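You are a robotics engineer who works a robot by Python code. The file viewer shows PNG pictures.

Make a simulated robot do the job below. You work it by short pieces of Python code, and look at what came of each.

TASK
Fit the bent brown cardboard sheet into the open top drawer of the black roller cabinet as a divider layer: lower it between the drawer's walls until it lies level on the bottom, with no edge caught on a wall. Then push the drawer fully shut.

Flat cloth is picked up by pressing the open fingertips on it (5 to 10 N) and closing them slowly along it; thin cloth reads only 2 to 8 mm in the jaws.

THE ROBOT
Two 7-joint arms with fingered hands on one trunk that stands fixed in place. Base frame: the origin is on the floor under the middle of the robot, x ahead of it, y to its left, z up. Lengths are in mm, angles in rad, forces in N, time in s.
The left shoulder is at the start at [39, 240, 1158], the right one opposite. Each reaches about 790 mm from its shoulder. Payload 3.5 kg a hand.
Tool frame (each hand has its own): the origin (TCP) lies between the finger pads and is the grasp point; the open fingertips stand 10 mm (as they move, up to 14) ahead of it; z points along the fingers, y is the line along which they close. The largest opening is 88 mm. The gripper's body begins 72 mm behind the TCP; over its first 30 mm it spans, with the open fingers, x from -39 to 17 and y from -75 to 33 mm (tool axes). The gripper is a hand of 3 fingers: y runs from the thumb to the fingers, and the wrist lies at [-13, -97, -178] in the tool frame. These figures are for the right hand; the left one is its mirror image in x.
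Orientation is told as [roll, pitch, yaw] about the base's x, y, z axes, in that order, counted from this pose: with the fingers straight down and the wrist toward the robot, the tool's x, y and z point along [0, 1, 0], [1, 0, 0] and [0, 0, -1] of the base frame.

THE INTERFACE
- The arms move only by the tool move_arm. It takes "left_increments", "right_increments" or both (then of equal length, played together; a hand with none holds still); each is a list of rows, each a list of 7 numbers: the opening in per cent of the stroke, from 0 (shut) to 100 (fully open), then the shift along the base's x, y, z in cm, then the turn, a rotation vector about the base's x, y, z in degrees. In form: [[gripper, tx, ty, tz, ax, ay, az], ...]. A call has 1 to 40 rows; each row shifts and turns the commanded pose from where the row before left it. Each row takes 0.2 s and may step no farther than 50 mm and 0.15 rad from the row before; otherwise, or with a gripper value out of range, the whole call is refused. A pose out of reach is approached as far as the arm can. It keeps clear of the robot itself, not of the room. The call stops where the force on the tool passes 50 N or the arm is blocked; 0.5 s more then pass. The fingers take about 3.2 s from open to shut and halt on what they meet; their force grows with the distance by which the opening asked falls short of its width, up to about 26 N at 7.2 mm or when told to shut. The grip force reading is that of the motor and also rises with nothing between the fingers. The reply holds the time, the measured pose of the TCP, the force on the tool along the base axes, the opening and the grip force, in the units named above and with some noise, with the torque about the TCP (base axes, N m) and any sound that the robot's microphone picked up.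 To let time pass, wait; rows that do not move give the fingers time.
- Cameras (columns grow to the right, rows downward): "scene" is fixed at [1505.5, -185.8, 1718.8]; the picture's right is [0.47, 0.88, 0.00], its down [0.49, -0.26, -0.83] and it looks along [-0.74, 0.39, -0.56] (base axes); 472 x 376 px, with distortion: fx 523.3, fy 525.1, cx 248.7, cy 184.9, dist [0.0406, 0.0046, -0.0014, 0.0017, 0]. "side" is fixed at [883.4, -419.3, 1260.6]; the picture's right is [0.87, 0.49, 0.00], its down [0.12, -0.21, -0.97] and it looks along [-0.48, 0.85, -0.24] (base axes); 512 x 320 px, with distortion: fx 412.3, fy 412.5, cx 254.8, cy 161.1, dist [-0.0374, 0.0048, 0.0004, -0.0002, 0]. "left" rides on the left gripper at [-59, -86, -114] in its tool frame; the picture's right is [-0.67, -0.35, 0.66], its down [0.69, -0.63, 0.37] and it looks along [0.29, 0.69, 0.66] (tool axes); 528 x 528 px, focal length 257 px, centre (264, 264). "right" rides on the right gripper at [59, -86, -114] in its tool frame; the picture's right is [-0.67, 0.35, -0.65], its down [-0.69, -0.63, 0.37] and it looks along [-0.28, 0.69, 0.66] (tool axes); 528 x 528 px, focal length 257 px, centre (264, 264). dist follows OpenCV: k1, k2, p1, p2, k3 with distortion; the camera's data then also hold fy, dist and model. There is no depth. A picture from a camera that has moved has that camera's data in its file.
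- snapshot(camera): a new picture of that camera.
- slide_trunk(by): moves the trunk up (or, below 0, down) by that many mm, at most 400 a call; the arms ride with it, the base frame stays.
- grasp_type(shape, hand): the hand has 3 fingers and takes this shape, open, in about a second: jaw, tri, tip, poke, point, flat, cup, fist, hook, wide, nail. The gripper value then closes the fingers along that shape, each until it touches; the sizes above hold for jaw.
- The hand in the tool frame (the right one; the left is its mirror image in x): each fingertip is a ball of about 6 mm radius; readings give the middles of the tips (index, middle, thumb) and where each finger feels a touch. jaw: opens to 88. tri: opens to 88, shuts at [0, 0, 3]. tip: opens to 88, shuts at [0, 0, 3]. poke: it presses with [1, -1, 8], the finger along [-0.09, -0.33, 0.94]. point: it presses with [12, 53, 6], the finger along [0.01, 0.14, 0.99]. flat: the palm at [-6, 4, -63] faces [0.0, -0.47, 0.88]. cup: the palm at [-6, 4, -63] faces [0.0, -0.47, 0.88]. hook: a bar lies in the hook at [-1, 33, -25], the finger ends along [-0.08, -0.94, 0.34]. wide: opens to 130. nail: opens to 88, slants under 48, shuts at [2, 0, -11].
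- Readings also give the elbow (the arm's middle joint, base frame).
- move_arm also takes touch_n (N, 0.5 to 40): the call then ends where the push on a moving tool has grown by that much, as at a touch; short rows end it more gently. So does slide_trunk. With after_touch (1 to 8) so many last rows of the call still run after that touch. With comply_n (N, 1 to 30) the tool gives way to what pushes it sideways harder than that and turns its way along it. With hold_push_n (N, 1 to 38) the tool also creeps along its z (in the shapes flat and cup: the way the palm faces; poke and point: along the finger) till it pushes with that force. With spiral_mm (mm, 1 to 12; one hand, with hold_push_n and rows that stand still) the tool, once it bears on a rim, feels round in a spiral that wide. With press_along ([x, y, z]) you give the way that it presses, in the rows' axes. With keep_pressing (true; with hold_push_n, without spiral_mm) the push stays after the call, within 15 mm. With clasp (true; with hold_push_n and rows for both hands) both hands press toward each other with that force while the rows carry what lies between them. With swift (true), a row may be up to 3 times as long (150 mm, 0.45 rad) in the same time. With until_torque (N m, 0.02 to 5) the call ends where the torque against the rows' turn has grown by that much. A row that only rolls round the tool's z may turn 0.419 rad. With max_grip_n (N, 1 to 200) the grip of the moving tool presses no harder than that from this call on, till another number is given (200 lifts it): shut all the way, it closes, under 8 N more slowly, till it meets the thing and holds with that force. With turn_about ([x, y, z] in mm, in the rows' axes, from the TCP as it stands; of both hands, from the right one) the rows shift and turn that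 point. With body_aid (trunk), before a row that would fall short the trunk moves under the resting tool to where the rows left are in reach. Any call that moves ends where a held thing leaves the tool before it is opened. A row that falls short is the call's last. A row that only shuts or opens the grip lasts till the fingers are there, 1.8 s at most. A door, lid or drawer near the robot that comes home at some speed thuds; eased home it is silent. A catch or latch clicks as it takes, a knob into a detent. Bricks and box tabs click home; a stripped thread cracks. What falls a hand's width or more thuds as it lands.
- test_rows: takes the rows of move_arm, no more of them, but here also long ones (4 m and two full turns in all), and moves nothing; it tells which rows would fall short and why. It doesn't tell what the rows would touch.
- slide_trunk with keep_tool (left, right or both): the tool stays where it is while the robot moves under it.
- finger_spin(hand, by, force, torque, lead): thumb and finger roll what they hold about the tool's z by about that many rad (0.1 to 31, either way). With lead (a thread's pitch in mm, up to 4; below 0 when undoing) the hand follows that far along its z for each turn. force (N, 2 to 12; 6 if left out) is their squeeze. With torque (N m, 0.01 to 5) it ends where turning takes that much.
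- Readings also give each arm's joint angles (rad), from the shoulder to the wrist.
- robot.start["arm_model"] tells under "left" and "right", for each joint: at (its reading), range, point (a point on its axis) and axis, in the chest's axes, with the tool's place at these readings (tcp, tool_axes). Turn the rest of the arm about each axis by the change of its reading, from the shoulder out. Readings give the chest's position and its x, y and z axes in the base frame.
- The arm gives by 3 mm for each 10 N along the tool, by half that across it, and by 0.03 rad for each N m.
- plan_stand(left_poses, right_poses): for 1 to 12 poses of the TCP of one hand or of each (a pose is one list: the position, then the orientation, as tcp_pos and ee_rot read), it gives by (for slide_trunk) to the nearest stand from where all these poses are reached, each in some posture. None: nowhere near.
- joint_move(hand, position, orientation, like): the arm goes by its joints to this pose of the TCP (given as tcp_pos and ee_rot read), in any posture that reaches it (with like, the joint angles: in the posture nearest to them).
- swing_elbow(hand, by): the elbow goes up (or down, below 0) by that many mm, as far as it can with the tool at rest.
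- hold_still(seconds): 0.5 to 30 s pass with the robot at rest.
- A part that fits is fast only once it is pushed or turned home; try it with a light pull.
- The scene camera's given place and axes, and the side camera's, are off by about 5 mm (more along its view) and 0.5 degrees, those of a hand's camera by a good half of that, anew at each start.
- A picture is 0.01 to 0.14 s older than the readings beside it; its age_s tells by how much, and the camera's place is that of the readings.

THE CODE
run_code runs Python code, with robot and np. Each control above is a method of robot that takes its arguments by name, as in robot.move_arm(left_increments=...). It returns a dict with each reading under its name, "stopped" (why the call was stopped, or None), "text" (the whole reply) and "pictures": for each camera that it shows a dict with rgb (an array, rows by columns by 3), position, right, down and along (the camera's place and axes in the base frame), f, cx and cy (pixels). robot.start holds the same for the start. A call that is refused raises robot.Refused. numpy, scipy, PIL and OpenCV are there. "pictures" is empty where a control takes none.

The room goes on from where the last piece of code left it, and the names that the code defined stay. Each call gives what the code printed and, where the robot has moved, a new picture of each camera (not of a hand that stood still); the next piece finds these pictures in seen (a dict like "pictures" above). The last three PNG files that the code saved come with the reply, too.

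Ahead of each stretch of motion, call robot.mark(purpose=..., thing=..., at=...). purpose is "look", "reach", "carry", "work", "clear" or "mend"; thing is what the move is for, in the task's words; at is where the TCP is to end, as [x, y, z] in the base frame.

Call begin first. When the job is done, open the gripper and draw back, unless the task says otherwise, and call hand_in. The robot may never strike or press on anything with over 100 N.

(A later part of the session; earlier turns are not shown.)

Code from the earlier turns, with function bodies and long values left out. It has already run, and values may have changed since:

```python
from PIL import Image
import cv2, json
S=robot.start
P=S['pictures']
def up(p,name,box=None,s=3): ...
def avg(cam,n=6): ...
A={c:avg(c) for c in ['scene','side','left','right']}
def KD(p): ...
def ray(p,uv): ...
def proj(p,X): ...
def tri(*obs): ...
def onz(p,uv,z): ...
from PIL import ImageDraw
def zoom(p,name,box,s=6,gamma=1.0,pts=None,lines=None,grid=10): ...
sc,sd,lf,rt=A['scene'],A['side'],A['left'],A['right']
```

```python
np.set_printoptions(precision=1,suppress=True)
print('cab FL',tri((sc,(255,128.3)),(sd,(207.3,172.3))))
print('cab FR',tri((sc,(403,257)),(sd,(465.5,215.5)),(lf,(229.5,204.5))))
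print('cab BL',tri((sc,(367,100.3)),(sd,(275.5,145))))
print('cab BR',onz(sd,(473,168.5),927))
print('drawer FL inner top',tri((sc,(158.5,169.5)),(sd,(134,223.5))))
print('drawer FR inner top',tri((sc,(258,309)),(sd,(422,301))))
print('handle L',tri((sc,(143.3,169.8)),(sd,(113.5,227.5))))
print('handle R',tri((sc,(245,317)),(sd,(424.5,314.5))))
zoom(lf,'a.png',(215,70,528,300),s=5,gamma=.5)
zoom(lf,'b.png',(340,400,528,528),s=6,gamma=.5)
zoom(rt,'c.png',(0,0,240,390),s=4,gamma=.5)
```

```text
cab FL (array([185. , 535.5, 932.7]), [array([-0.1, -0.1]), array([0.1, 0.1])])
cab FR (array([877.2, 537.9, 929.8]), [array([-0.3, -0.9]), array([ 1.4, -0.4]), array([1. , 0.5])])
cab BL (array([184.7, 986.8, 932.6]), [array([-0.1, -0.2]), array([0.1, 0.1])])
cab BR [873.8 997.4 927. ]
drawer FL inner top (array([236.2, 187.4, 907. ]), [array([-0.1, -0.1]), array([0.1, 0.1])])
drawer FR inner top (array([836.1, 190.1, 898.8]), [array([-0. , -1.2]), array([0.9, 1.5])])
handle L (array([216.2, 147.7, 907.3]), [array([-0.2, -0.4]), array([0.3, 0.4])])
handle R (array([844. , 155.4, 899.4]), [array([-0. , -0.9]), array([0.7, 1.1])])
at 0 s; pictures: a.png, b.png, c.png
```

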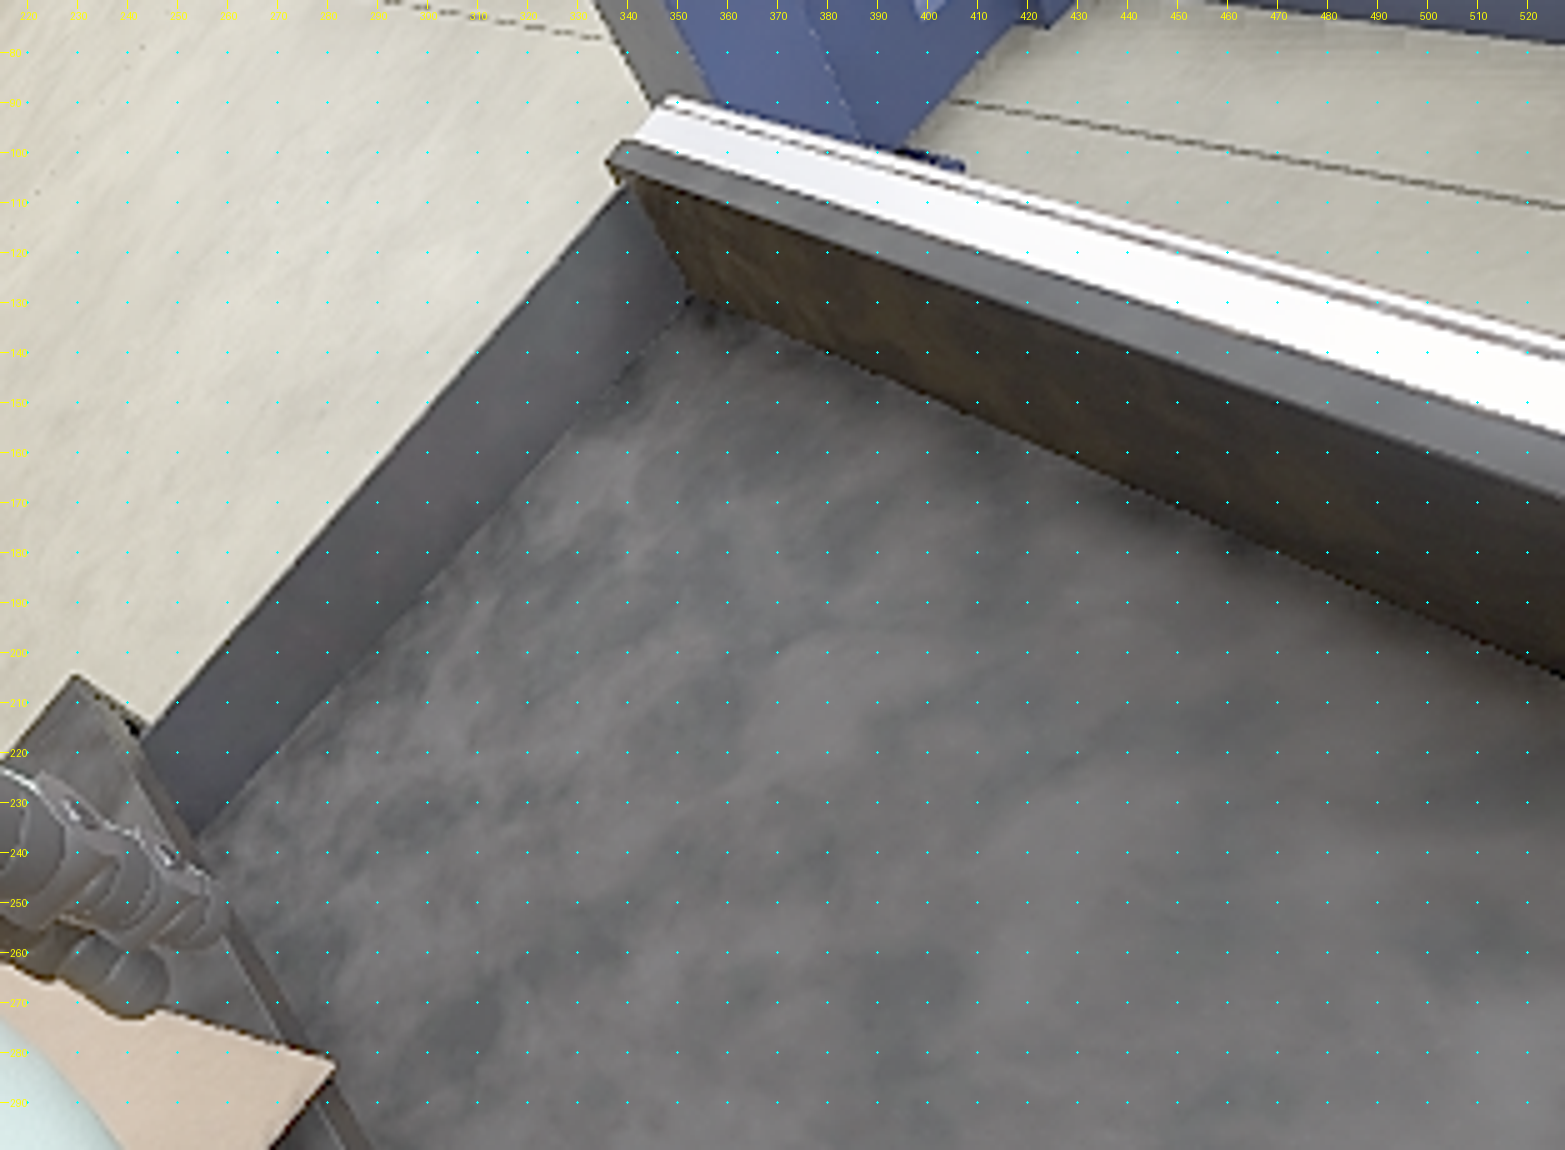

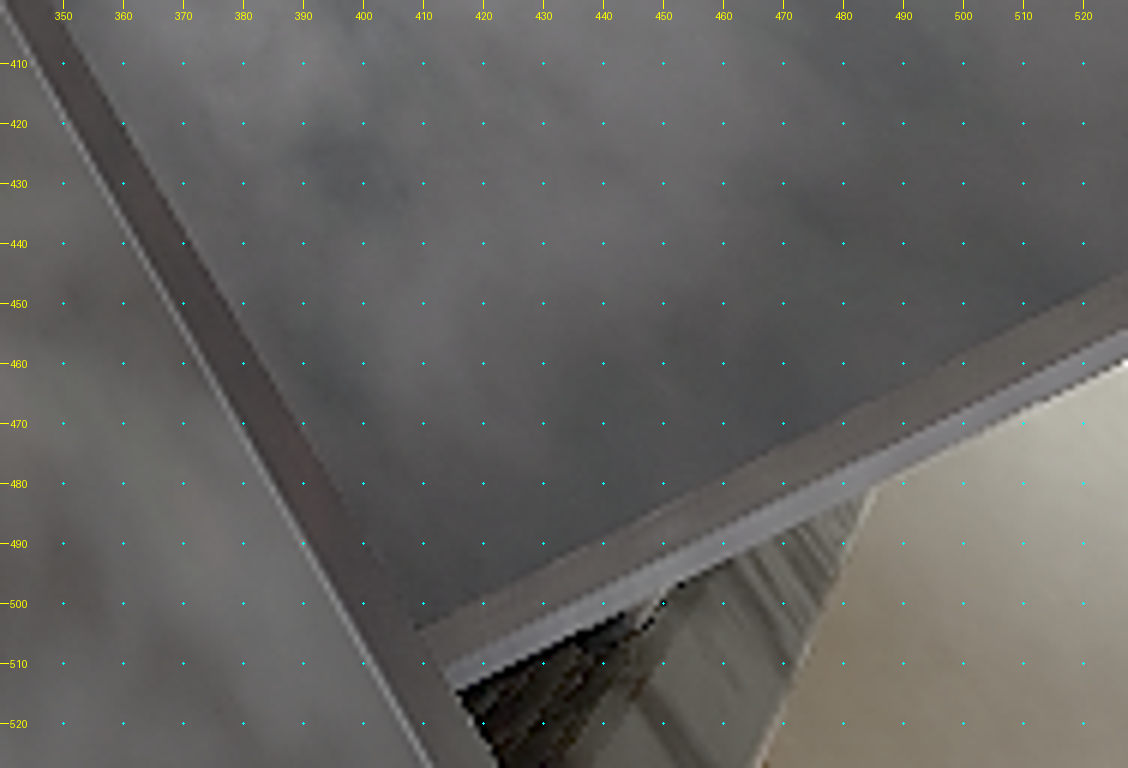

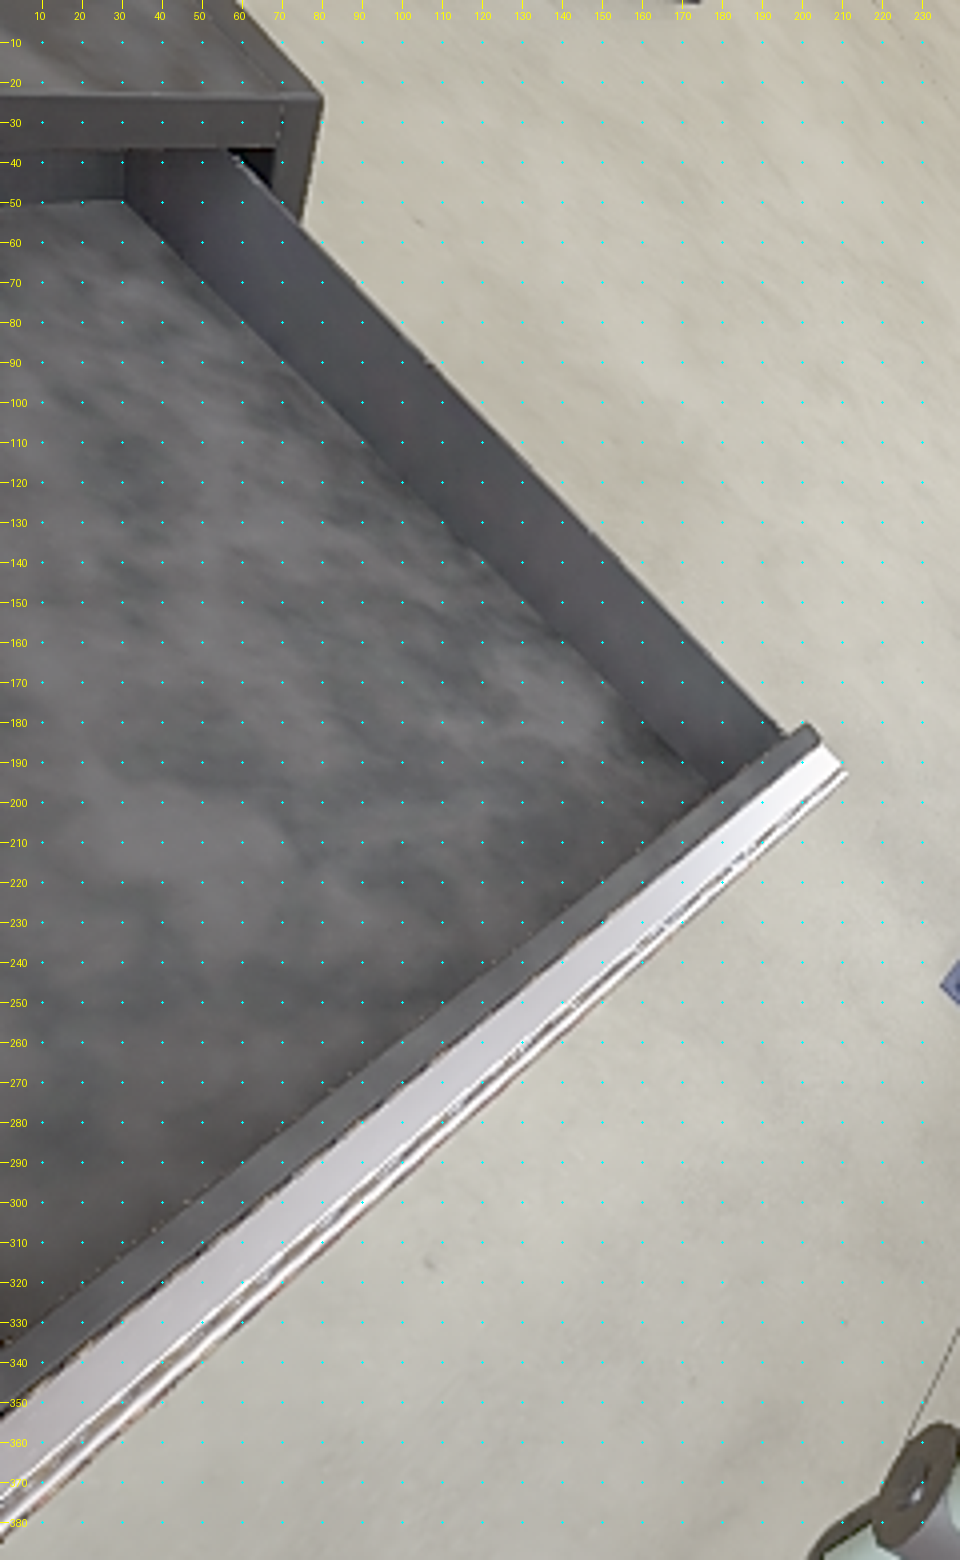

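```python
from scipy.spatial.transform import Rotation as Ro
from scipy.optimize import least_squares
R0=np.array([[0,1,0],[1,0,0],[0,0,-1.]]).T
def Rtool(rpy): return Ro.from_euler('xyz',rpy).as_matrix()@R0
def rpy_of(R): return Ro.from_matrix(R@R0.T).as_euler('xyz')
def tips(r,h): return np.array(r[h+'_tcp_pos'])+np.array(r[h+'_fingertips'])@Rtool(r[h+'_ee_rot']).T
T=np.vstack([tips(S,'left'),tips(S,'right')])
zoom(sd,'a.png',(100,0,280,115),s=8,gamma=.6,pts=T)
zoom(sc,'b.png',(80,0,290,140),s=7,gamma=.6,pts=T)
zoom(lf,'c.png',(130,190,350,430),s=5,gamma=.6,pts=T[:3])
```

```text
at 0 s; pictures: a.png, b.png, c.png
```

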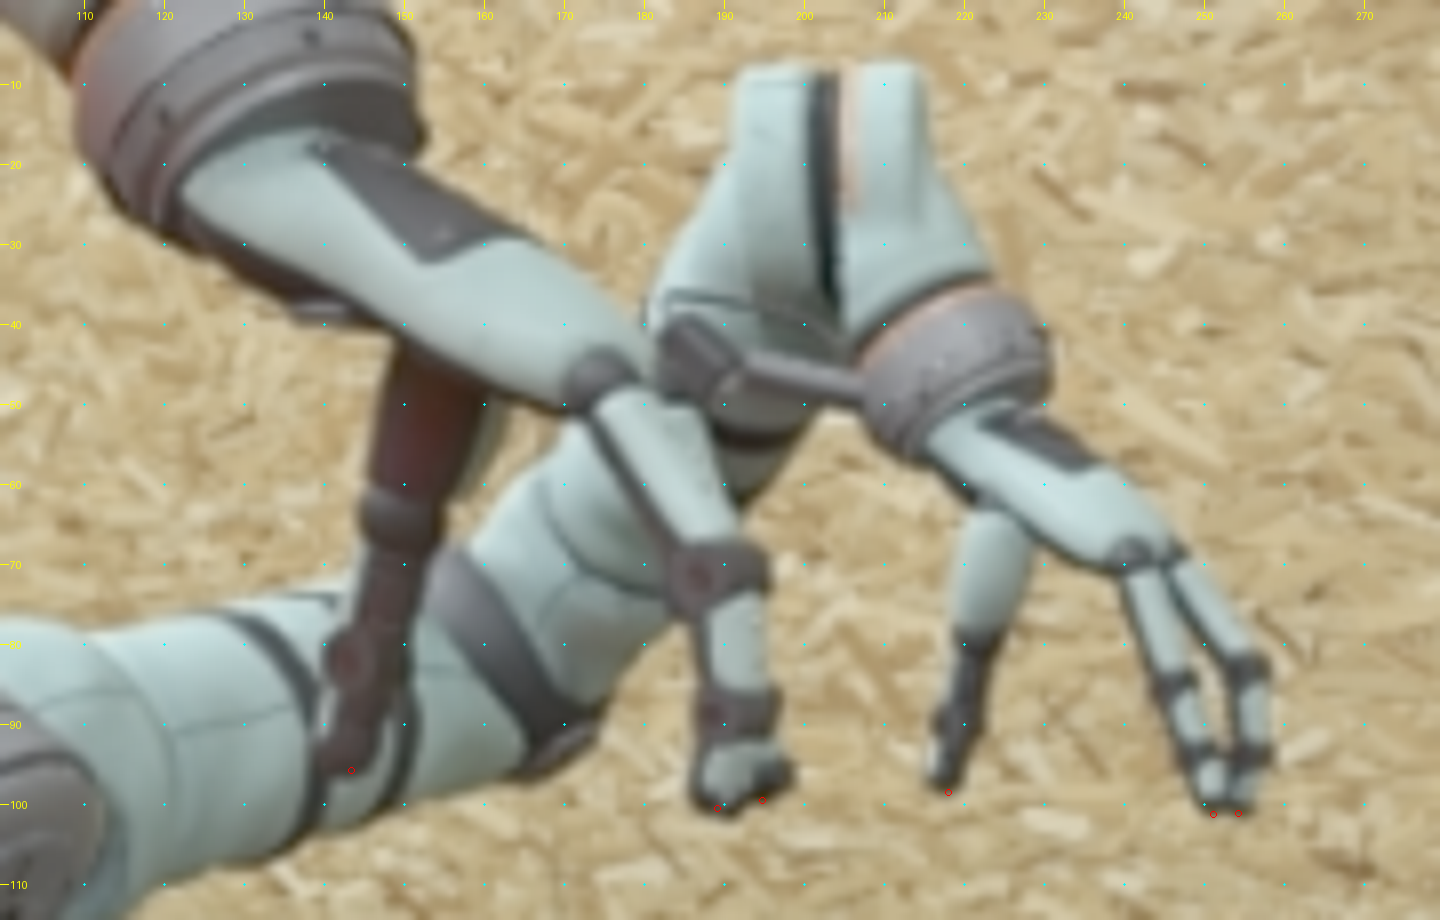

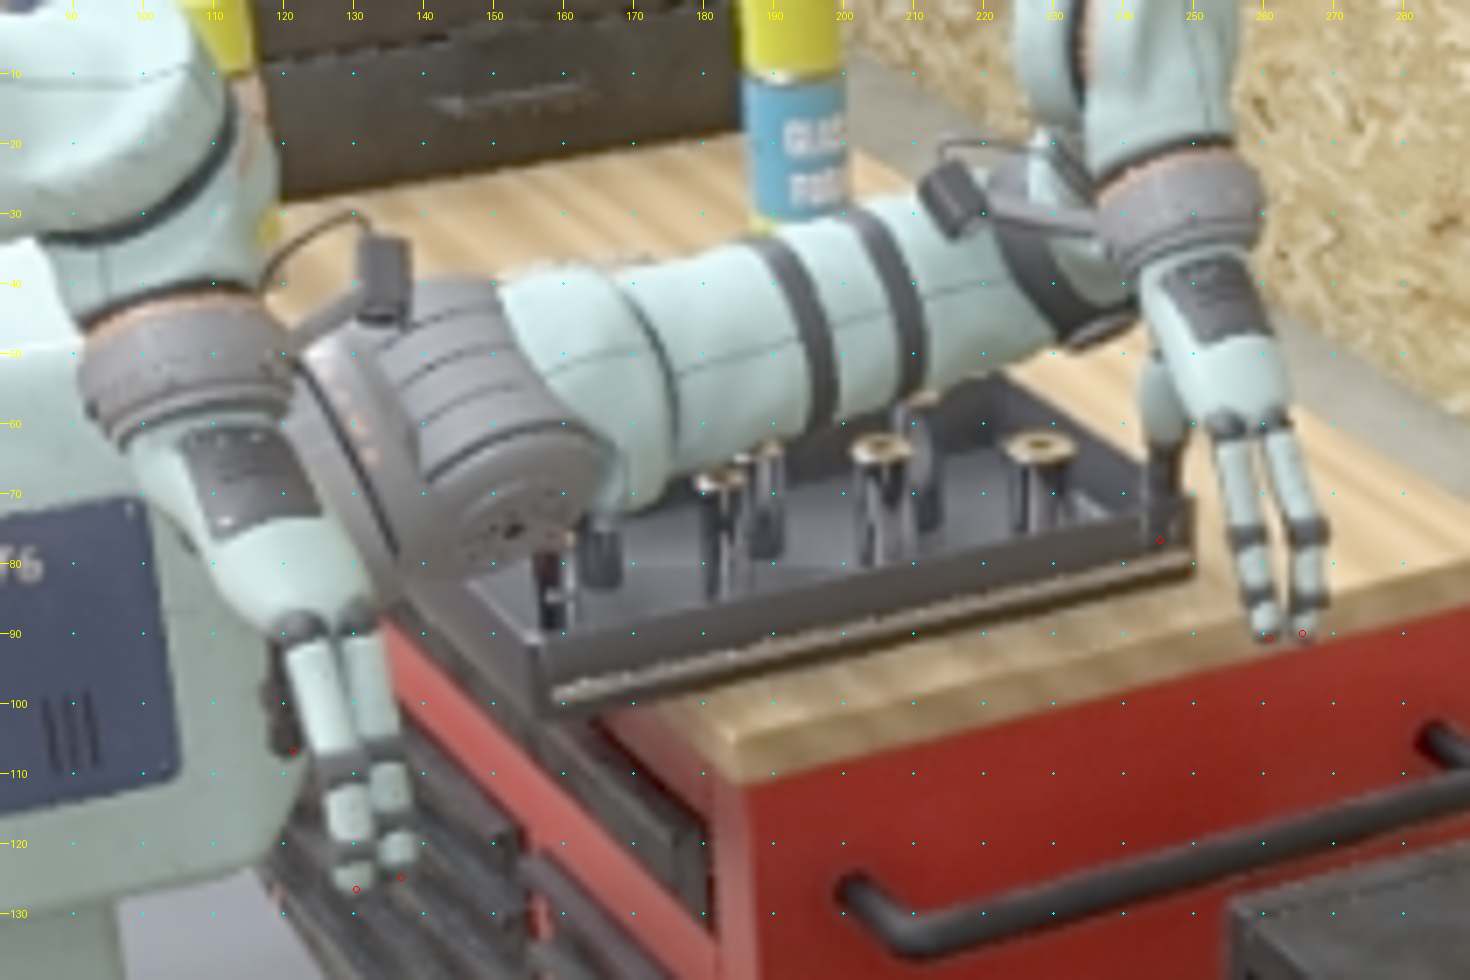

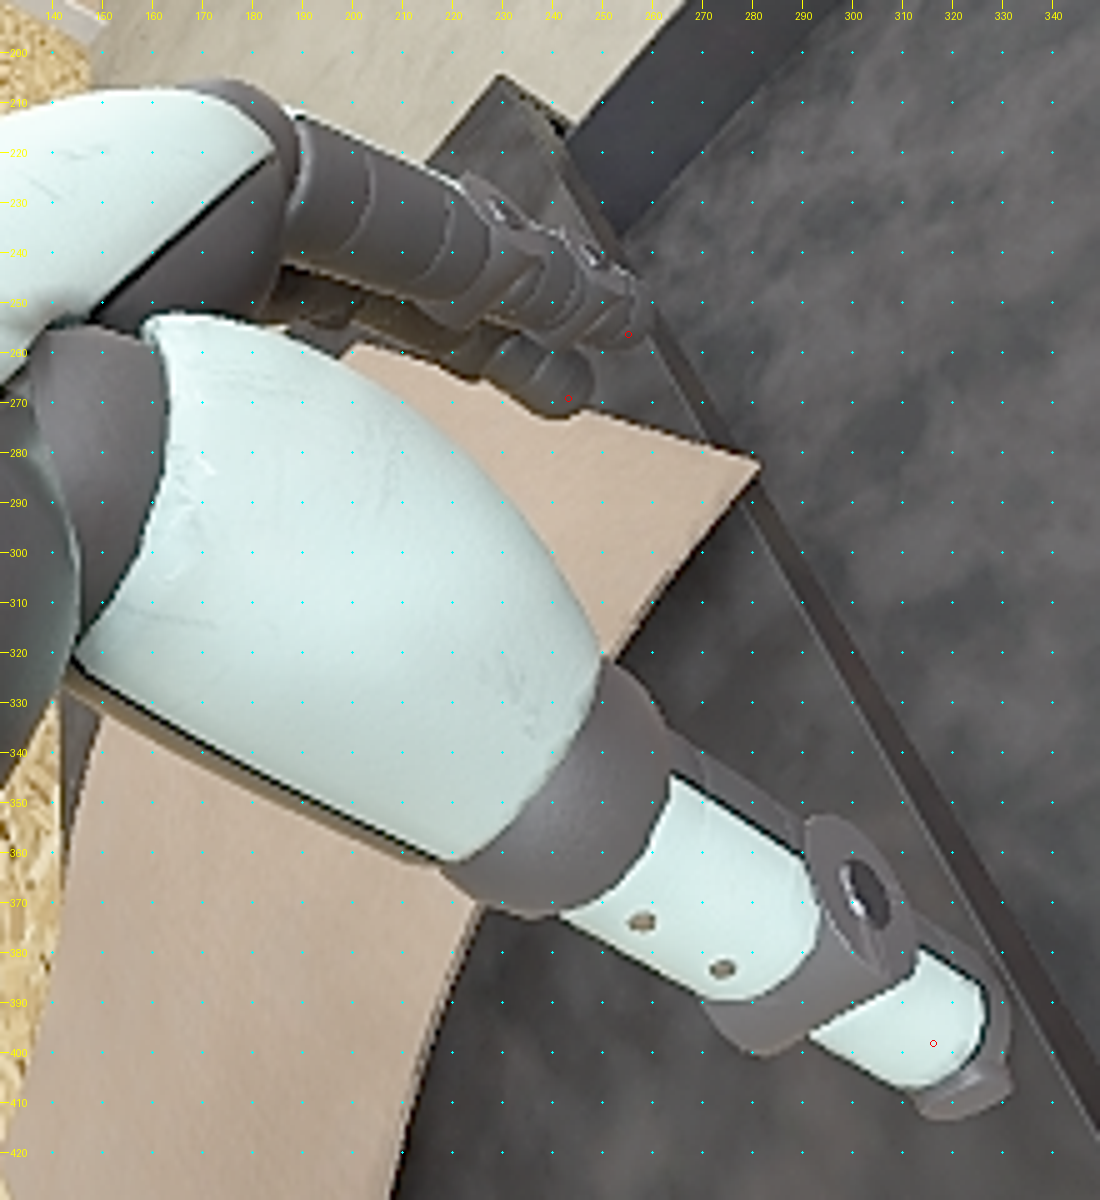

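```python
cams=['scene','side','left','right']
def adj(p,d):
    q=dict(p);Rm=Ro.from_rotvec(d[3:]).as_matrix()
    q['position']=np.array(p['position'])+d[:3]
    for k in ['right','down','along']: q[k]=Rm@np.array(p[k])
    return q
names=['xl','xr','yf','yb','zt','dxl','dxr','dyf','dyb','dzt','dzb','yaw']
m0=np.array([185,877,536,990,930,230,835,188,590,900,830,0.])
sh0=np.array([[546,521,932],[797,687,928],[311,889,939],[563,1052,936.]])
def mp(m,x,y,z):
    d=dict(zip(names,m));X=np.array([d[x]-530,d[y]-536,d[z]])
    return Ro.from_rotvec([0,0,d['yaw']]).apply(X)+[530,536,0]
obs=[(('xl','yf','zt'),'scene',(255,128.3)),(('xl','yf','zt'),'side',(207.3,172.3)),
(('xr','yf','zt'),'scene',(403,257)),(('xr','yf','zt'),'side',(465.5,215.5)),(('xr','yf','zt'),'left',(229.5,204.2)),(('xr','yf','zt'),'right',(80.5,23)),
(('xl','yb','zt'),'scene',(367,100.3)),(('xl','yb','zt'),'side',(275.5,145)),(('xr','yb','zt'),'side',(473,168.5)),
(('dxr','dyf','dzt'),'scene',(257.8,309)),(('dxr','dyf','dzt'),'left',(341,106.5)),
(('dxr','dyf','dzb'),'left',(353,128.5)),(('dxr','dyb','dzb'),'right',(30.5,49)),(('dxl','dyb','dzb'),'side',(228.5,203)),
]
lobs=[(('dxl','dyf','dzt'),('dxl','dyb','dzt'),'scene',[(160,169.5),(200,159),(260,143)]),
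(('dxl','dyf','dzt'),('dxl','dyb','dzt'),'left',[(413.5,510),(527,454.5)]),
(('dxl','dyf','dzb'),('dxl','dyb','dzb'),'left',[(409,504.5),(527,444.5)]),
(('dxl','dyf','dzb'),('dxl','dyb','dzb'),'scene',[(172.5,187),(272,158.5)]),
(('dxl','dyf','dzt'),('dxl','dyb','dzt'),'side',[(135,223.3),(220,182.5)]),
(('dxr','dyf','dzt'),('dxr','dyb','dzt'),'scene',[(330,279.8),(385,257.3)]),
(('dxr','dyf','dzt'),('dxr','dyb','dzt'),'right',[(56.5,37),(194.5,183.5)]),
(('dxr','dyf','dzb'),('dxr','dyb','dzb'),'right',[(178.5,196.5)]),
(('dxr','dyf','dzb'),('dxr','dyb','dzb'),'left',[(253,237.5),(300,186.5)]),
(('dxl','dyf','dzb'),('dxr','dyf','dzb'),'left',[(527,205),(420,158)]),
(('xl','yf','zt'),('xr','yf','zt'),'left',[(340,401),(411,527),(259.5,254)]),
(('xl','yf','zt'),('xr','yf','zt'),'right',[(0,23)]),
]
sobs=[(0,'scene',(313.8,185.2)),(0,'side',(320.7,193)),(0,'left',(281.5,282.5)),(1,'scene',(427.3,219)),(1,'side',(435.5,191.3)),(2,'scene',(368,119.3)),(2,'side',(295,151.5)),(3,'scene',(463.5,140.5)),(3,'left',(129.3,422))]
tobs=[(0,'side',(254.2,99.2)),(1,'side',(251,99.2)),(2,'side',(217.5,96.3)),(4,'side',(189.5,98)),(5,'side',(142.8,93.5)),(3,'side',(195,96.3)),
(0,'scene',(266,89.3)),(1,'scene',(260.5,89.2)),(2,'scene',(244.8,75.5)),(3,'scene',(136.5,122.8)),(4,'scene',(130,124.6)),(5,'scene',(120.7,105.3))]
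def unpack(v):
    C={c:adj(A[c],v[6*i:6*i+6]) for i,c in enumerate(cams)}
    return C,v[24:36],v[36:].reshape(4,3)
def res(v):
    C,m,sh=unpack(v);r=[]
    for k,c,uv in obs: r+=list((proj(C[c],mp(m,*k))[0]-uv)/.6)
    for k1,k2,c,uvs in lobs:
        a,b=mp(m,*k1),mp(m,*k2);o=C[c]['position'];n=np.cross(a-o,b-o);n/=np.linalg.norm(n)
        for uv in uvs: r.append(ray(C[c],uv)[1]@n*C[c]['f']/.6)
    for i,c,uv in sobs: r+=list((proj(C[c],sh[i])[0]-uv)/.6)
    for i,c,uv in tobs: r+=list((proj(C[c],T[i])[0]-uv)/1.2)
    for i in range(4):
        s=1 if i<2 else .55
        r+=list(v[6*i:6*i+3]/(4*s))+list(v[6*i+3:6*i+6]/(.006*s))
    return np.array(r)
v0=np.r_[np.zeros(24),m0,sh0.ravel()]
sol=least_squares(res,v0,x_scale='jac',loss='soft_l1')
C,m,sh=unpack(sol.x);DC={c:sol.x[6*i:6*i+6] for i,c in enumerate(cams)}
print(dict(zip(names,np.round(m,3))));print(sh);print(np.round(res(sol.x),1))
for c in cams: print(c,DC[c][:3],np.round(np.degrees(DC[c][3:]),2).tolist())
print(np.linalg.norm(sh[1]-sh[0]),np.linalg.norm(sh[3]-sh[2]),np.linalg.norm(sh[2]-sh[0]),np.linalg.norm(sh[3]-sh[1]))
e=sh[2]-sh[0];e[2]=0;e/=np.linalg.norm(e);n=np.array([e[1],-e[0],0]);print(np.degrees(np.arctan2(n[1],n[0])))
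def onplane(p,uv,P0,n):
    o,d=ray(p,uv);return o+d*((P0-o)@n)/(d@n)
for c,uvs in [('scene',[(320,171.3),(325,162),(330,153.8),(335,146.5),(340,140),(345,134.8),(350,131),(355,128.5),(360,126),(364,122.5),(368,119.3)]),('left',[(280,281.5),(265,300),(250.5,320),(224,370),(212.5,400),(204,430),(199.5,460),(194,490),(186,520)])]:
    for uv in uvs:
        X=onplane(C[c],uv,sh[0],n);print(c,uv,X,round((X-sh[0])@e),round(X[2]-m[4],1))
for uv in [(428,217),(433.5,200),(441.5,180),(446,170),(452,160),(457,152.5),(460,146.5),(463.5,140.5)]:
    X=onplane(C['scene'],uv,sh[1],n);print('far edge',X,round((X-sh[1])@e),round(X[2]-m[4],1))
```

```text
{'xl': np.float64(186.145), 'xr': np.float64(879.327), 'yf': np.float64(537.402), 'yb': np.float64(990.632), 'zt': np.float64(926.197), 'dxl': np.float64(224.046), 'dxr': np.float64(836.924), 'dyf': np.float64(187.772), 'dyb': np.float64(589.708), 'dzt': np.float64(893.634), 'dzb': np.float64(822.072), 'yaw': np.float64(0.002)}
[[ 547.6  522.7  927.4]
 [ 800.9  685.   926.2]
 [ 313.8  889.9  933.7]
 [ 563.5 1054.9  931. ]]
[ 0.1  0.9 -0.2 -0.   0.  -0.8  0.5 -0.2  1.1 -0.3 -0.1  0.7  0.2  0.1
 -0.4 -0.1 -0.  -0.1 -0.6  0.1 -1.2 -0.1  0.6 -0.1 -0.  -0.1 -1.  -1.
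  0.   0.1  0.   0.1 -0.5  0.   0.1  0.5 -0.3  0.3 -1.9  0.1 -0.4  0.8
 -1.4  0.2  0.4  0.1  0.5  0.  -0.4  0.2  2.   0.7  0.8 -0.3  0.3 -0.4
  1.2 -0.  -0.  -0.2  0.1  0.2 -0.1 -0.4  0.2  0.4 -0.2  0.5 -0.4  0.
 -3.   0.2  2.4  0.1  0.1  0.2 -0.5  0.1  0.4 -0.3 -0.4  0.7 -4.6 -0.
  4.  -0.4  0.1 -0.2 -0.   0.6  0.   0.5  0.1  0.1 -0.2 -0.1 -0.2 -0.1
 -0.3 -0.2  0.3 -0.7 -0.2 -0.1 -1.  -0.2 -0.   0.2 -1.7  0.4  0.6  0.2
 -0.1 -0.2 -0.3 -0.7  0.5  0.1]
scene [-0.9 -0.3 -0.8] [-0.05, -0.11, -0.07]
side [ 1.3 -2.8 -0.7] [-0.04, -0.34, -0.06]
left [-0.   0.5 -3.8] [0.08, 0.11, 0.04]
right [-0.2 -0.4 -0.7] [-0.14, 0.09, 0.02]
300.88240369579233 299.3215687337905 435.3789844520621 439.60015312354153
32.485385629915726
scene (320, 171.3) [529.2 551.5 952.4] 34 26.2
scene (325, 162) [511.9 578.8 964.8] 66 38.6
scene (330, 153.8) [493.6 607.5 973.4] 100 47.3
scene (335, 146.5) [474.4 637.6 979. ] 136 52.8
scene (340, 140) [454.2 669.3 981.8] 174 55.6
scene (345, 134.8) [432.6 703.3 979.7] 214 53.5
scene (350, 131) [409.1 740.1 972. ] 258 45.8
scene (355, 128.5) [383.7 780.1 958.7] 305 32.5
scene (360, 126) [356.8 822.3 944.6] 355 18.4
scene (364, 122.5) [335.6 855.6 939.3] 395 13.1
scene (368, 119.3) [313.3 890.6 932.5] 436 6.3
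left (280, 281.5) [547.4 523.  933.9] 0 7.7
left (265, 300) [525.4 557.5 951.9] 41 25.7
left (250.5, 320) [503.8 591.4 966.3] 81 40.1
left (224, 370) [456.6 665.6 979.2] 169 53.0
left (212.5, 400) [430.4 706.8 977.7] 218 51.5
left (204, 430) [404.6 747.3 970.2] 266 44.0
left (199.5, 460) [378.4 788.5 954.6] 315 28.4
left (194, 490) [351.9 830.1 940.8] 364 14.6
left (186, 520) [325.9 870.9 932.3] 413 6.1
far edge [798.6 688.6 929.3] 4 3.1
far edge [783.4 712.6 962.9] 33 36.7
far edge [747.9 768.3 984. ] 99 57.8
far edge [723.3 807.  988.6] 145 62.5
far edge [677.  879.6 973.4] 231 47.2
far edge [631.4 951.3 953.7] 316 27.5
far edge [608.4 987.4 952. ] 358 25.8
far edge [ 575.7 1038.7  942.4] 419 16.2
at 0 s; pictures: none, as the robot has not moved
```

```python
AM=S['arm_model']
def fk(h,q,r=S,pts=False):
    a=AM[h];R=np.eye(3);t=np.zeros(3);PP=[]
    for i in range(7):
        p=np.array(a['point'][i]);ax=np.array(a['axis'][i]);ax/=np.linalg.norm(ax)
        PP.append(R@p+t)
        Ri=Ro.from_rotvec(ax*(q[i]-a['at'][i])).as_matrix()
        t=t+R@(p-Ri@p);R=R@Ri
    Cx=np.array(r['chest axes']).T;c=np.array(r['chest position'])
    X=c+Cx@(R@np.array(a['tcp'])+t);RR=Cx@R@np.array(a['tool_axes']).T
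    if pts: return X,RR,np.array(PP)@Cx.T+c
    return X,RR
print(fk('left',S['left_joint angles'],pts=True))
def ik(h,X,R,q0,r=S,w=0.5):
    rg=np.array(AM[h]['range']);q0=np.clip(q0,rg[:,0]+.02,rg[:,1]-.02)
    def f(q):
        x,RR=fk(h,q,r)
        return np.r_[x-X,200*Ro.from_matrix(RR@R.T).as_rotvec(),w*(q-q0)]
    s=least_squares(f,q0,bounds=(rg[:,0]+.01,rg[:,1]-.01),max_nfev=60)
    return s.x,np.linalg.norm(s.fun[:6])
def Rg(yaw,p,roll=0):
    y,p=np.radians([yaw,p]);nn=np.array([np.cos(y),np.sin(y),0]);u=np.array([0,0,1.])
    z=np.cos(p)*nn-np.sin(p)*u;yy=-np.sin(p)*nn-np.cos(p)*u
    return Ro.from_rotvec(z*np.radians(roll)).as_matrix()@np.array([np.cross(yy,z),yy,z]).T
G=sh[0]+e*212+n*28;G[2]=926+50
print(G)
rng=np.random.default_rng(0);rg=np.array(AM['left']['range'])
np.set_printoptions(precision=2,suppress=True,linewidth=160)
for nm,X,R in [('grasp',G,Rg(32.5,10)),('place',np.array([490,300,872.]),Rg(90,28))]:
    print(nm,rpy_of(R))
    for i in range(24):
        q,er=ik('left',X,R,rng.uniform(rg[:,0],rg[:,1]))
        if er<2:
            PP=fk('left',q,pts=True)[2];print(q,PP[3].round(),PP[5].round())
# hand outline in tool frame from side view
Rr=Rtool(S['right_ee_rot']);tp=np.array(S['right_tcp_pos'])
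for nm,uv,xo in [('MCP',(174,46),-24),('PIP',(187,71.5),-22),('DIP',(189,88),-18),('MCPback',(179,42),-12),('back1',(172,33),-8),('back2',(164,28),-8),('back3',(152,20),-10),('ring',(152.5,16),-13),('ring2',(149,0),-13),('ring3',(113,22),-13),('thbase',(156,42),0),('thMCP',(149.5,64),0),('thIP',(144.5,82),0)]:
    X=onplane(C['side'],uv,tp+Rr[:,0]*xo,Rr[:,0]);print(nm,(Rr.T@(X-tp)).round())
```

```text
(array([ 337.8,  443.3, 1164.3]), array([[ 0.,  1.,  0.],
       [ 1., -0., -0.],
       [-0.,  0., -1.]]), array([[  47.9,  172.7, 1153.2],
       [  38.7,  239.4, 1156.8],
       [  25. ,  328.6, 1159.8],
       [  15.7,  539.8, 1184.4],
       [  92.5,  531. , 1241.1],
       [ 240.9,  456.2, 1342.1],
       [ 274. ,  456.1, 1298.2]]))
[457.3 716.6 976. ]
grasp [ 0.    1.4  -2.57]
[-0.8   2.27 -0.08  1.39  2.85 -0.05  2.93] [ 153.  487. 1285.] [ 330.  621. 1102.]
[ 0.65  0.56  1.11  1.49  0.71 -1.87 -2.99] [219. 401. 955.] [ 331.  621. 1102.]
[ 0.06  1.14  0.45  1.46 -2.65  1.34 -0.08] [  71.  518. 1036.] [ 331.  621. 1102.]
[-0.02  1.26  0.36  1.45 -2.5   1.2   0.07] [  60.  530. 1068.] [ 331.  621. 1102.]
[ 1.49  0.53  1.97  1.49  1.99  1.49 -1.76] [ 352.  335. 1125.] [ 331.  621. 1102.]
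[ 0.7   1.9  -1.16  1.49  1.52 -0.44 -2.26] [  93.  529. 1235.] [ 331.  621. 1102.]
[ 1.3   1.9  -1.78  1.5  -1.86  0.41  0.68] [  97.  527. 1240.] [ 331.  621. 1102.]
[-0.18  1.64  0.04  1.44 -2.09  0.76  0.44] [  63.  542. 1170.] [ 331.  621. 1102.]
[ 1.94  0.87  2.45  1.47  1.79  0.92 -1.98] [ 318.  382. 1262.] [ 331.  621. 1102.]
[ 0.91  0.47  1.37  1.5   0.43 -1.86  2.99] [278. 364. 985.] [ 331.  621. 1102.]
[-0.03  1.28  0.34  1.45  1.31 -1.18 -2.41] [  59.  531. 1072.] [ 331.  621. 1102.]
[ 2.03  1.87 -2.56  1.47 -1.85  0.36  0.71] [ 104.  523. 1250.] [ 331.  621. 1102.]
[ 0.8   0.5   1.26  1.49  2.5   1.88 -1.21] [253. 379. 969.] [ 331.  621. 1102.]
[ 1.64  0.61  2.14  1.49  1.92  1.32 -1.84] [ 352.  343. 1174.] [ 331.  621. 1102.]
[ 0.48  0.66  0.93  1.48  0.88 -1.8  -2.82] [175. 432. 952.] [ 331.  621. 1102.]
[ 0.17  0.97  0.59  1.47  1.15 -1.51 -2.55] [ 94. 496. 997.] [ 331.  621. 1102.]
[ 1.59  0.58  2.08  1.49 -0.42 -1.38  2.11] [ 353.  340. 1158.] [ 331.  621. 1102.]
place [ 0.    1.08 -1.57]
[ 2.02 -0.39  2.49  1.57  0.84  0.95  0.82] [ 300.   36. 1176.] [ 503.  188. 1041.]
[ 1.2   0.88 -1.19  1.58 -2.85  2.22  1.71] [ 313.  398. 1090.] [ 503.  188. 1041.]
[ 1.2   0.88 -1.19  1.58 -2.85  2.22  1.71] [ 313.  398. 1090.] [ 503.  188. 1041.]
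[ 1.37  0.92 -1.45  1.58  1.89 -1.99  0.08] [ 324.  395. 1131.] [ 503.  189. 1041.]
[ 0.98  0.75 -0.82  1.57  2.85  2.62  1.26] [ 294.  385. 1027.] [ 503.  188. 1041.]
[ 2.02 -0.39  2.49  1.57  0.84  0.95  0.82] [ 300.   36. 1176.] [ 503.  188. 1041.]
[ 0.98  0.75 -0.82  1.57  2.85  2.62  1.26] [ 294.  385. 1027.] [ 503.  188. 1041.]
[ 2.02 -0.39  2.49  1.57  0.84  0.95  0.82] [ 300.   36. 1176.] [ 503.  188. 1041.]
[ 0.98  0.75 -0.82  1.57  2.85  2.62  1.26] [ 294.  385. 1027.] [ 503.  188. 1041.]
[ 0.89 -0.39  0.65  1.57  1.26  2.23  0.28] [242. 107. 951.] [ 503.  188. 1041.]
[ 1.89  0.78 -2.25  1.57  2.06 -1.31 -0.15] [ 350.  325. 1242.] [ 503.  189. 1041.]
[ 0.89 -0.39  0.65  1.57  1.26  2.23  0.28] [242. 107. 951.] [ 503.  189. 1041.]
MCP [-24.  38. -70.]
PIP [-22.  58. -36.]
DIP [-18.  58. -13.]
MCPback [-12.  37. -76.]
back1 [ -8.  22. -89.]
back2 [ -8.   7. -97.]
back3 [ -10.  -14. -108.]
ring [ -13.  -10. -114.]
ring2 [ -13.  -15. -136.]
ring3 [ -13.  -92. -108.]
thbase [ -0. -17. -77.]
thMCP [ -0. -32. -45.]
thIP [  0. -45. -17.]
at 0 s; pictures: none, as the robot has not moved
```

```python
print('red top near',tri((C['scene'],(184.5,105)),(C['side'],(101,174))))
print('red top far',tri((C['scene'],(298.5,78)),(C['side'],(193,146))))
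print('tray far',tri((C['scene'],(250,71)),(C['side'],(152.5,141))))
print('socket',tri((C['scene'],(228,63.5)),(C['side'],(126,138))))
def seg(X0,Ra,X1,Rb,nr,g,long=False,ease=False):
    rv=Ro.from_matrix(Rb@Ra.T).as_rotvec()
    if long:
        a=np.linalg.norm(rv);rv=rv/a*(a-2*np.pi)
    t=np.linspace(0,1,nr+1)
    if ease: t=.5*t+.5*(.5-.5*np.cos(np.pi*t))
    gs=np.linspace(g[0],g[1],nr+1)[1:] if hasattr(g,'__len__') else [g]*nr
    return [[float(gs[i])]+list((np.array(X1)-X0)/10*d)+list(np.degrees(rv)*d) for i,d in enumerate(np.diff(t))]
def sim(rows,r=S,h='left',every=3):
    q=np.array(r[h+'_joint angles']);X=np.array(r[h+'_tcp_pos'],float);R=Rtool(r[h+'_ee_rot'])
    for i,w in enumerate(rows):
        X=X+10*np.array(w[1:4]);R=Ro.from_rotvec(np.radians(w[4:])).as_matrix()@R
        q,er=ik(h,X,R,q,r)
        if i%every==0 or i==len(rows)-1:
            PP=fk(h,q,r,True)[2];print(i,X.round(),q,round(er,1),PP[3].round(),PP[5].round())
X0=np.array(S['left_tcp_pos']);Ra=Rtool(S['left_ee_rot'])
Rgr=Rg(32.5,10);pre=G-n*90+[0,0,30]
for lg in [False,True]:
    rows=seg(X0,Ra,pre,Rgr,26,40,long=lg)+seg(pre,Rgr,G,Rgr,2,40)+seg(G,Rgr,G+[0,0,60],Rgr,1,40)+seg(G+[0,0,60],Rgr,[500,240,1030],Rg(90,15),8,40)+seg(np.array([500,240,1030]),Rg(90,15),[500,300,872],Rg(90,28),3,40)
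    print(lg,np.round(rows[0],1));sim(rows)
    print(robot.test_rows(left_increments=rows)['text'])
```

```text
red top near (array([-139.7 ,  422.12,  900.76]), [array([-0.2, -0.4]), array([0.3, 0.4])])
red top far (array([-170.  ,  929.79,  893.67]), [array([-0.1, -0.2]), array([0.1, 0.1])])
tray far (array([-205.18,  726.82,  947.87]), [array([0. , 0.1]), array([-0.1, -0.1])])
socket (array([-286.54,  671.73,  960.6 ]), [array([0. , 0.1]), array([-0. , -0.1])])
False [40.   0.2  0.9 -0.6  3.8  1.1 -4.5]
0 [ 342.  454. 1156.] [-0.49  1.55  1.22  2.04  2.25 -1.85  0.85] 0.0 [  19.  540. 1184.] [ 250.  463. 1337.]
3 [ 347.  480. 1138.] [-0.45  1.56  1.12  2.    2.22 -1.86  0.52] 0.0 [  25.  541. 1182.] [ 265.  473. 1324.]
6 [ 351.  506. 1120.] [-0.41  1.55  1.03  1.98  2.16 -1.87  0.2 ] 0.0 [  28.  541. 1177.] [ 277.  480. 1307.]
9 [ 356.  531. 1102.] [-0.37  1.53  0.94  1.98  2.07 -1.87 -0.12] 0.0 [  29.  542. 1166.] [ 284.  486. 1286.]
12 [ 361.  557. 1084.] [-0.33  1.47  0.86  1.99  1.96 -1.87 -0.45] 0.0 [  27.  542. 1148.] [ 286.  493. 1262.]
15 [ 366.  583. 1066.] [-0.29  1.38  0.79  2.    1.82 -1.86 -0.79] 0.0 [  22.  540. 1121.] [ 284.  503. 1234.]
18 [ 370.  608. 1048.] [-0.26  1.28  0.75  2.    1.66 -1.83 -1.19] 0.0 [  15.  534. 1088.] [ 278.  518. 1204.]
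21 [ 375.  634. 1030.] [-0.25  1.16  0.74  1.97  1.5  -1.75 -1.63] 0.0 [   6.  524. 1057.] [ 269.  537. 1173.]
24 [ 380.  660. 1012.] [-0.25  1.07  0.74  1.9   1.37 -1.6  -2.11] 0.0 [  -3.  513. 1033.] [ 258.  563. 1142.]
27 [457. 717. 976.] [ 0.08  1.09  0.49  1.46  1.22 -1.38 -2.49] 0.0 [  76.  513. 1025.] [ 331.  621. 1102.]
30 [ 468.  597. 1035.] [ 0.22  1.23  0.24  1.87  1.3  -1.92 -1.56] 0.0 [ 106.  523. 1060.] [ 370.  476. 1164.]
33 [ 484.  419. 1032.] [ 1.06  1.24 -0.78  1.96  1.98 -2.66 -0.1 ] 0.0 [ 243.  481. 1133.] [ 439.  274. 1167.]
36 [ 500.  240. 1030.] [ 1.72  0.78 -1.48  1.53  2.5  -2.64  0.57] 0.0 [ 354.  329. 1212.] [ 513.   93. 1170.]
39 [500. 300. 872.] [ 1.15  0.83 -1.09  1.53  1.84 -2.3   0.13] 0.0 [ 312.  392. 1074.] [ 513.  189. 1041.]
left hand would fall short: row 37 (row 37: the arm would meet the other arm; short by 21.0 mm and 0.052 rad; another posture of the arm reaches the last pose; with body_aid the robot looks for a place from which the rows are in reach)
left fingertips at the last pose, as now bent (base frame): [[494.0, 278.0, 830.0], [508.0, 279.0, 829.0], [499.0, 324.0, 918.0]]
True [40.   0.2  0.9 -0.6 -5.  -1.4  5.9]
0 [ 342.  454. 1156.] [-0.51  1.5   1.24  2.05  2.22 -1.8   1.03] 0.0 [   8.  540. 1174.] [ 239.  473. 1331.]
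3 [ 347.  480. 1138.] [-0.53  1.38  1.21  2.05  2.1  -1.67  1.25] 0.0 [ -15.  537. 1142.] [ 224.  507. 1298.]
6 [ 351.  506. 1120.] [-0.54  1.26  1.17  2.05  1.97 -1.55  1.51] 0.0 [ -36.  529. 1114.] [ 209.  531. 1263.]
9 [ 356.  531. 1102.] [-0.55  1.16  1.12  2.06  1.83 -1.43  1.81] 0.0 [ -53.  520. 1091.] [ 198.  545. 1229.]
12 [ 361.  557. 1084.] [-0.55  1.09  1.06  2.07  1.67 -1.35  2.16] 0.0 [ -63.  511. 1072.] [ 192.  550. 1197.]
15 [ 366.  583. 1066.] [-0.53  1.04  0.98  2.07  1.52 -1.32  2.58] 0.0 [ -65.  506. 1057.] [ 195.  551. 1171.]
18 [ 370.  608. 1048.] [-0.35  0.94  0.92  2.06  1.42 -1.49  2.99] 0.0 [ -39.  494. 1012.] [ 205.  552. 1152.]
21 [ 375.  634. 1030.] [ 0.64  0.4   1.3   2.04  1.14 -2.46  2.99] 0.0 [214. 363. 927.] [ 223.  556. 1140.]
24 [ 380.  660. 1012.] [ 0.92  0.35  1.46  1.95  0.7  -2.35  2.99] 0.0 [282. 333. 971.] [ 246.  567. 1133.]
27 [457. 717. 976.] [ 0.91  0.46  1.38  1.5   0.42 -1.86  2.99] 0.0 [279. 363. 986.] [ 331.  621. 1102.]
30 [ 468.  597. 1035.] [ 1.34  0.06  1.46  1.92 -0.22 -1.75  2.99] 0.0 [ 349.  212. 1052.] [ 370.  476. 1164.]
33 [ 484.  419. 1032.] [ 2.37 -0.17  2.56  2.06 -1.42 -0.42  2.99] 21.8 [ 291.   59. 1292.] [ 413.  284. 1160.]
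36 [ 500.  240. 1030.] [ 2.43 -0.39  2.56  2.15 -0.99 -0.75  2.99] 161.4 [ 253.    8. 1269.] [ 395.  236. 1167.]
39 [500. 300. 872.] [ 2.   -0.39  2.56  1.95 -0.69 -0.69  2.99] 111.8 [ 300.   37. 1170.] [ 411.  254. 1019.]
left hand would fall short: row 33, 34, 35, 36, 37, 38, 39, 40 (row 33: the arm would meet the robot's body; short by 50.0 mm and 0.105 rad; another posture of the arm reaches the last pose; with body_aid the robot looks for a place from which the rows are in reach)
left fingertips at the last pose, as now bent (base frame): [[494.0, 278.0, 830.0], [508.0, 279.0, 829.0], [499.0, 324.0, 918.0]]
at 0 s; pictures: scene, side
```

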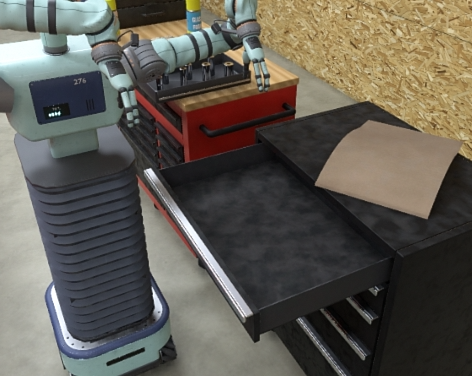

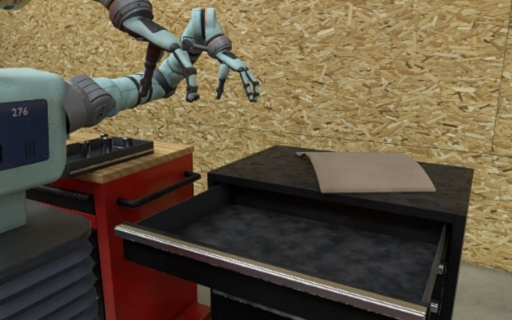

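```python
def rows_from(poses,gs):
    out=[]
    for i in range(1,len(poses)):
        (Xa,R1),(Xb,R2)=poses[i-1],poses[i]
        g=gs[i-1] if hasattr(gs,'__len__') else gs
        out.append([float(g)]+[float(a) for a in (Xb-Xa)/10]+[float(a) for a in np.degrees(Ro.from_matrix(R2@R1.T).as_rotvec())])
    return out
def slerp(Ra,Rb,t): return Ro.from_rotvec(Ro.from_matrix(Rb@Ra.T).as_rotvec()*t).as_matrix()@Ra
def bez(Ps,t):
    Ps=[np.array(p,float) for p in Ps]
    while len(Ps)>1: Ps=[a*(1-t)+b*t for a,b in zip(Ps[:-1],Ps[1:])]
    return Ps[0]
def ez(nr,k=.4):
    t=np.linspace(0,1,nr+1);return (1-k)*t+k*(.5-.5*np.cos(np.pi*t))
G=sh[0]+e*214+n*30;G[2]=976
Rgr=Rg(32.5,12,-5);pre=G-n*70+[0,0,8]
poses=[(bez([X0,[370,600,1120],pre-n*30+[0,0,40],pre],t),slerp(Ra,Rgr,t)) for t in ez(26)]
rows=rows_from(poses,np.maximum(30,np.linspace(97,20,26)))
print(np.abs(np.array(rows)).max(0),max(np.linalg.norm(w[4:]) for w in rows))
tt=robot.test_rows(left_increments=rows)['text'];print(tt)
if 'short' not in tt.replace('no row','') or 'would fall short:' not in tt:
    robot.mark(purpose='reach',thing='bent brown cardboard sheet',at=pre.tolist())
    r=robot.move_arm(left_increments=rows);print(r['text'])
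```

```text
[97.    0.25  1.43  0.97  4.49  1.09  5.42] 7.1260863827947185
every row is in reach
left fingertips at the last pose, as now bent (base frame): [[391.0, 677.0, 938.0], [399.0, 665.0, 938.0], [405.0, 690.0, 1035.0]]
time_s: 6.2
left_tcp_pos: [400.2, 681.3, 986.0]
left_ee_rot: [0.408, 1.341, -2.161]
left_ft_force: [-0.1, -0.3, 0.8]
left_torque: [-0.05, 0.0, 0.03]
left_width: 26.7
left_gripper_force: 0.0
left_shape: jaw
left_fingertips: [[-5.1, 19.2, 3.1], [8.4, 18.8, 4.2], [-0.2, -19.7, 2.2]]
left_joint angles: [-0.171, 1.033, 0.703, 1.759, 1.374, -1.524, -2.318]
left_elbow: [13.9, 507.6, 1019.9]
right_tcp_pos: [455.5, 67.6, 1203.9]
right_ee_rot: [-0.002, 0.003, -0.001]
right_ft_force: [0.1, -0.6, 0.6]
right_torque: [-0.02, -0.02, 0.02]
right_width: 87.6
right_gripper_force: 0.1
right_shape: jaw
right_fingertips: [[5.4, 49.1, 2.6], [-9.0, 49.9, 2.8], [0.9, -49.5, 0.9]]
right_joint angles: [2.513, 0.607, -1.677, 1.593, -1.824, 1.55, -2.121]
right_elbow: [271.8, -221.5, 1407.6]
left joints allow a turn about the tool's z of: [3.491, -6.283]
trunk travel left (down, up): [-235.0, 220.0]
chest position: [10.5, 2.2, 1157.3]
chest axes: [[0.9915, -0.0003, -0.1304], [0.0, 1.0, -0.0021], [0.1304, 0.0021, 0.9915]]
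at 6 s; pictures: scene, left, side
```

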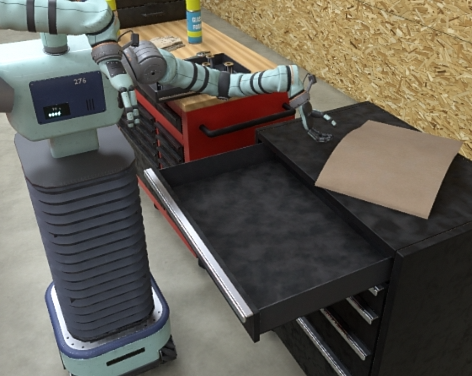

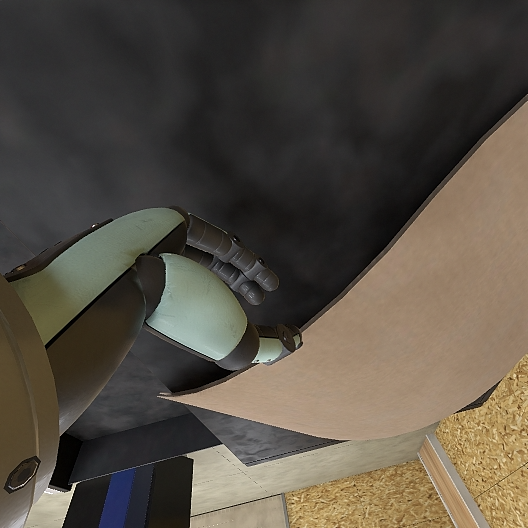

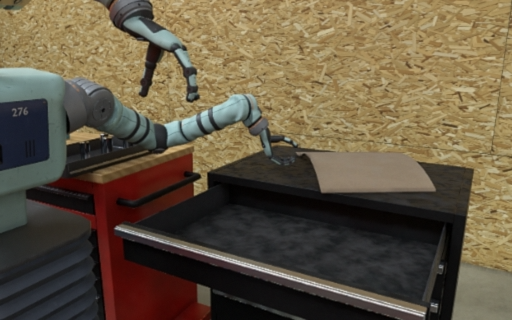

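```python
def look(cs=('scene','side','left'),n=4): return {c:adj(avg(c,n),DC[c]) if c in('scene','side','right') else avg(c,n) for c in cs}
B=look()
prof=np.array([(0,6),(34,24),(66,37),(100,46),(136,52),(174,54),(214,52.5),(258,45.5),(305,31.5),(355,17.5),(395,11),(436,6)],float)
edge=np.array([np.r_[(sh[0]+e*s)[:2],926.2+h] for s,h in prof])
TT=tips(r,'left');print(TT)
zoom(B['left'],'a.png',(130,70,528,470),s=3,gamma=.6,pts=TT,lines=[edge],grid=20)
zoom(B['side'],'b.png',(230,90,350,200),s=9,gamma=.6,pts=TT,lines=[edge])
zoom(B['scene'],'c.png',(275,60,395,195),s=8,gamma=.6,pts=TT,lines=[edge])
```

```text
[[ 397.54  683.53  966.2 ]
 [ 405.89  672.95  967.58]
 [ 404.41  686.34 1004.7 ]]
at 6 s; pictures: a.png, b.png, c.png
```

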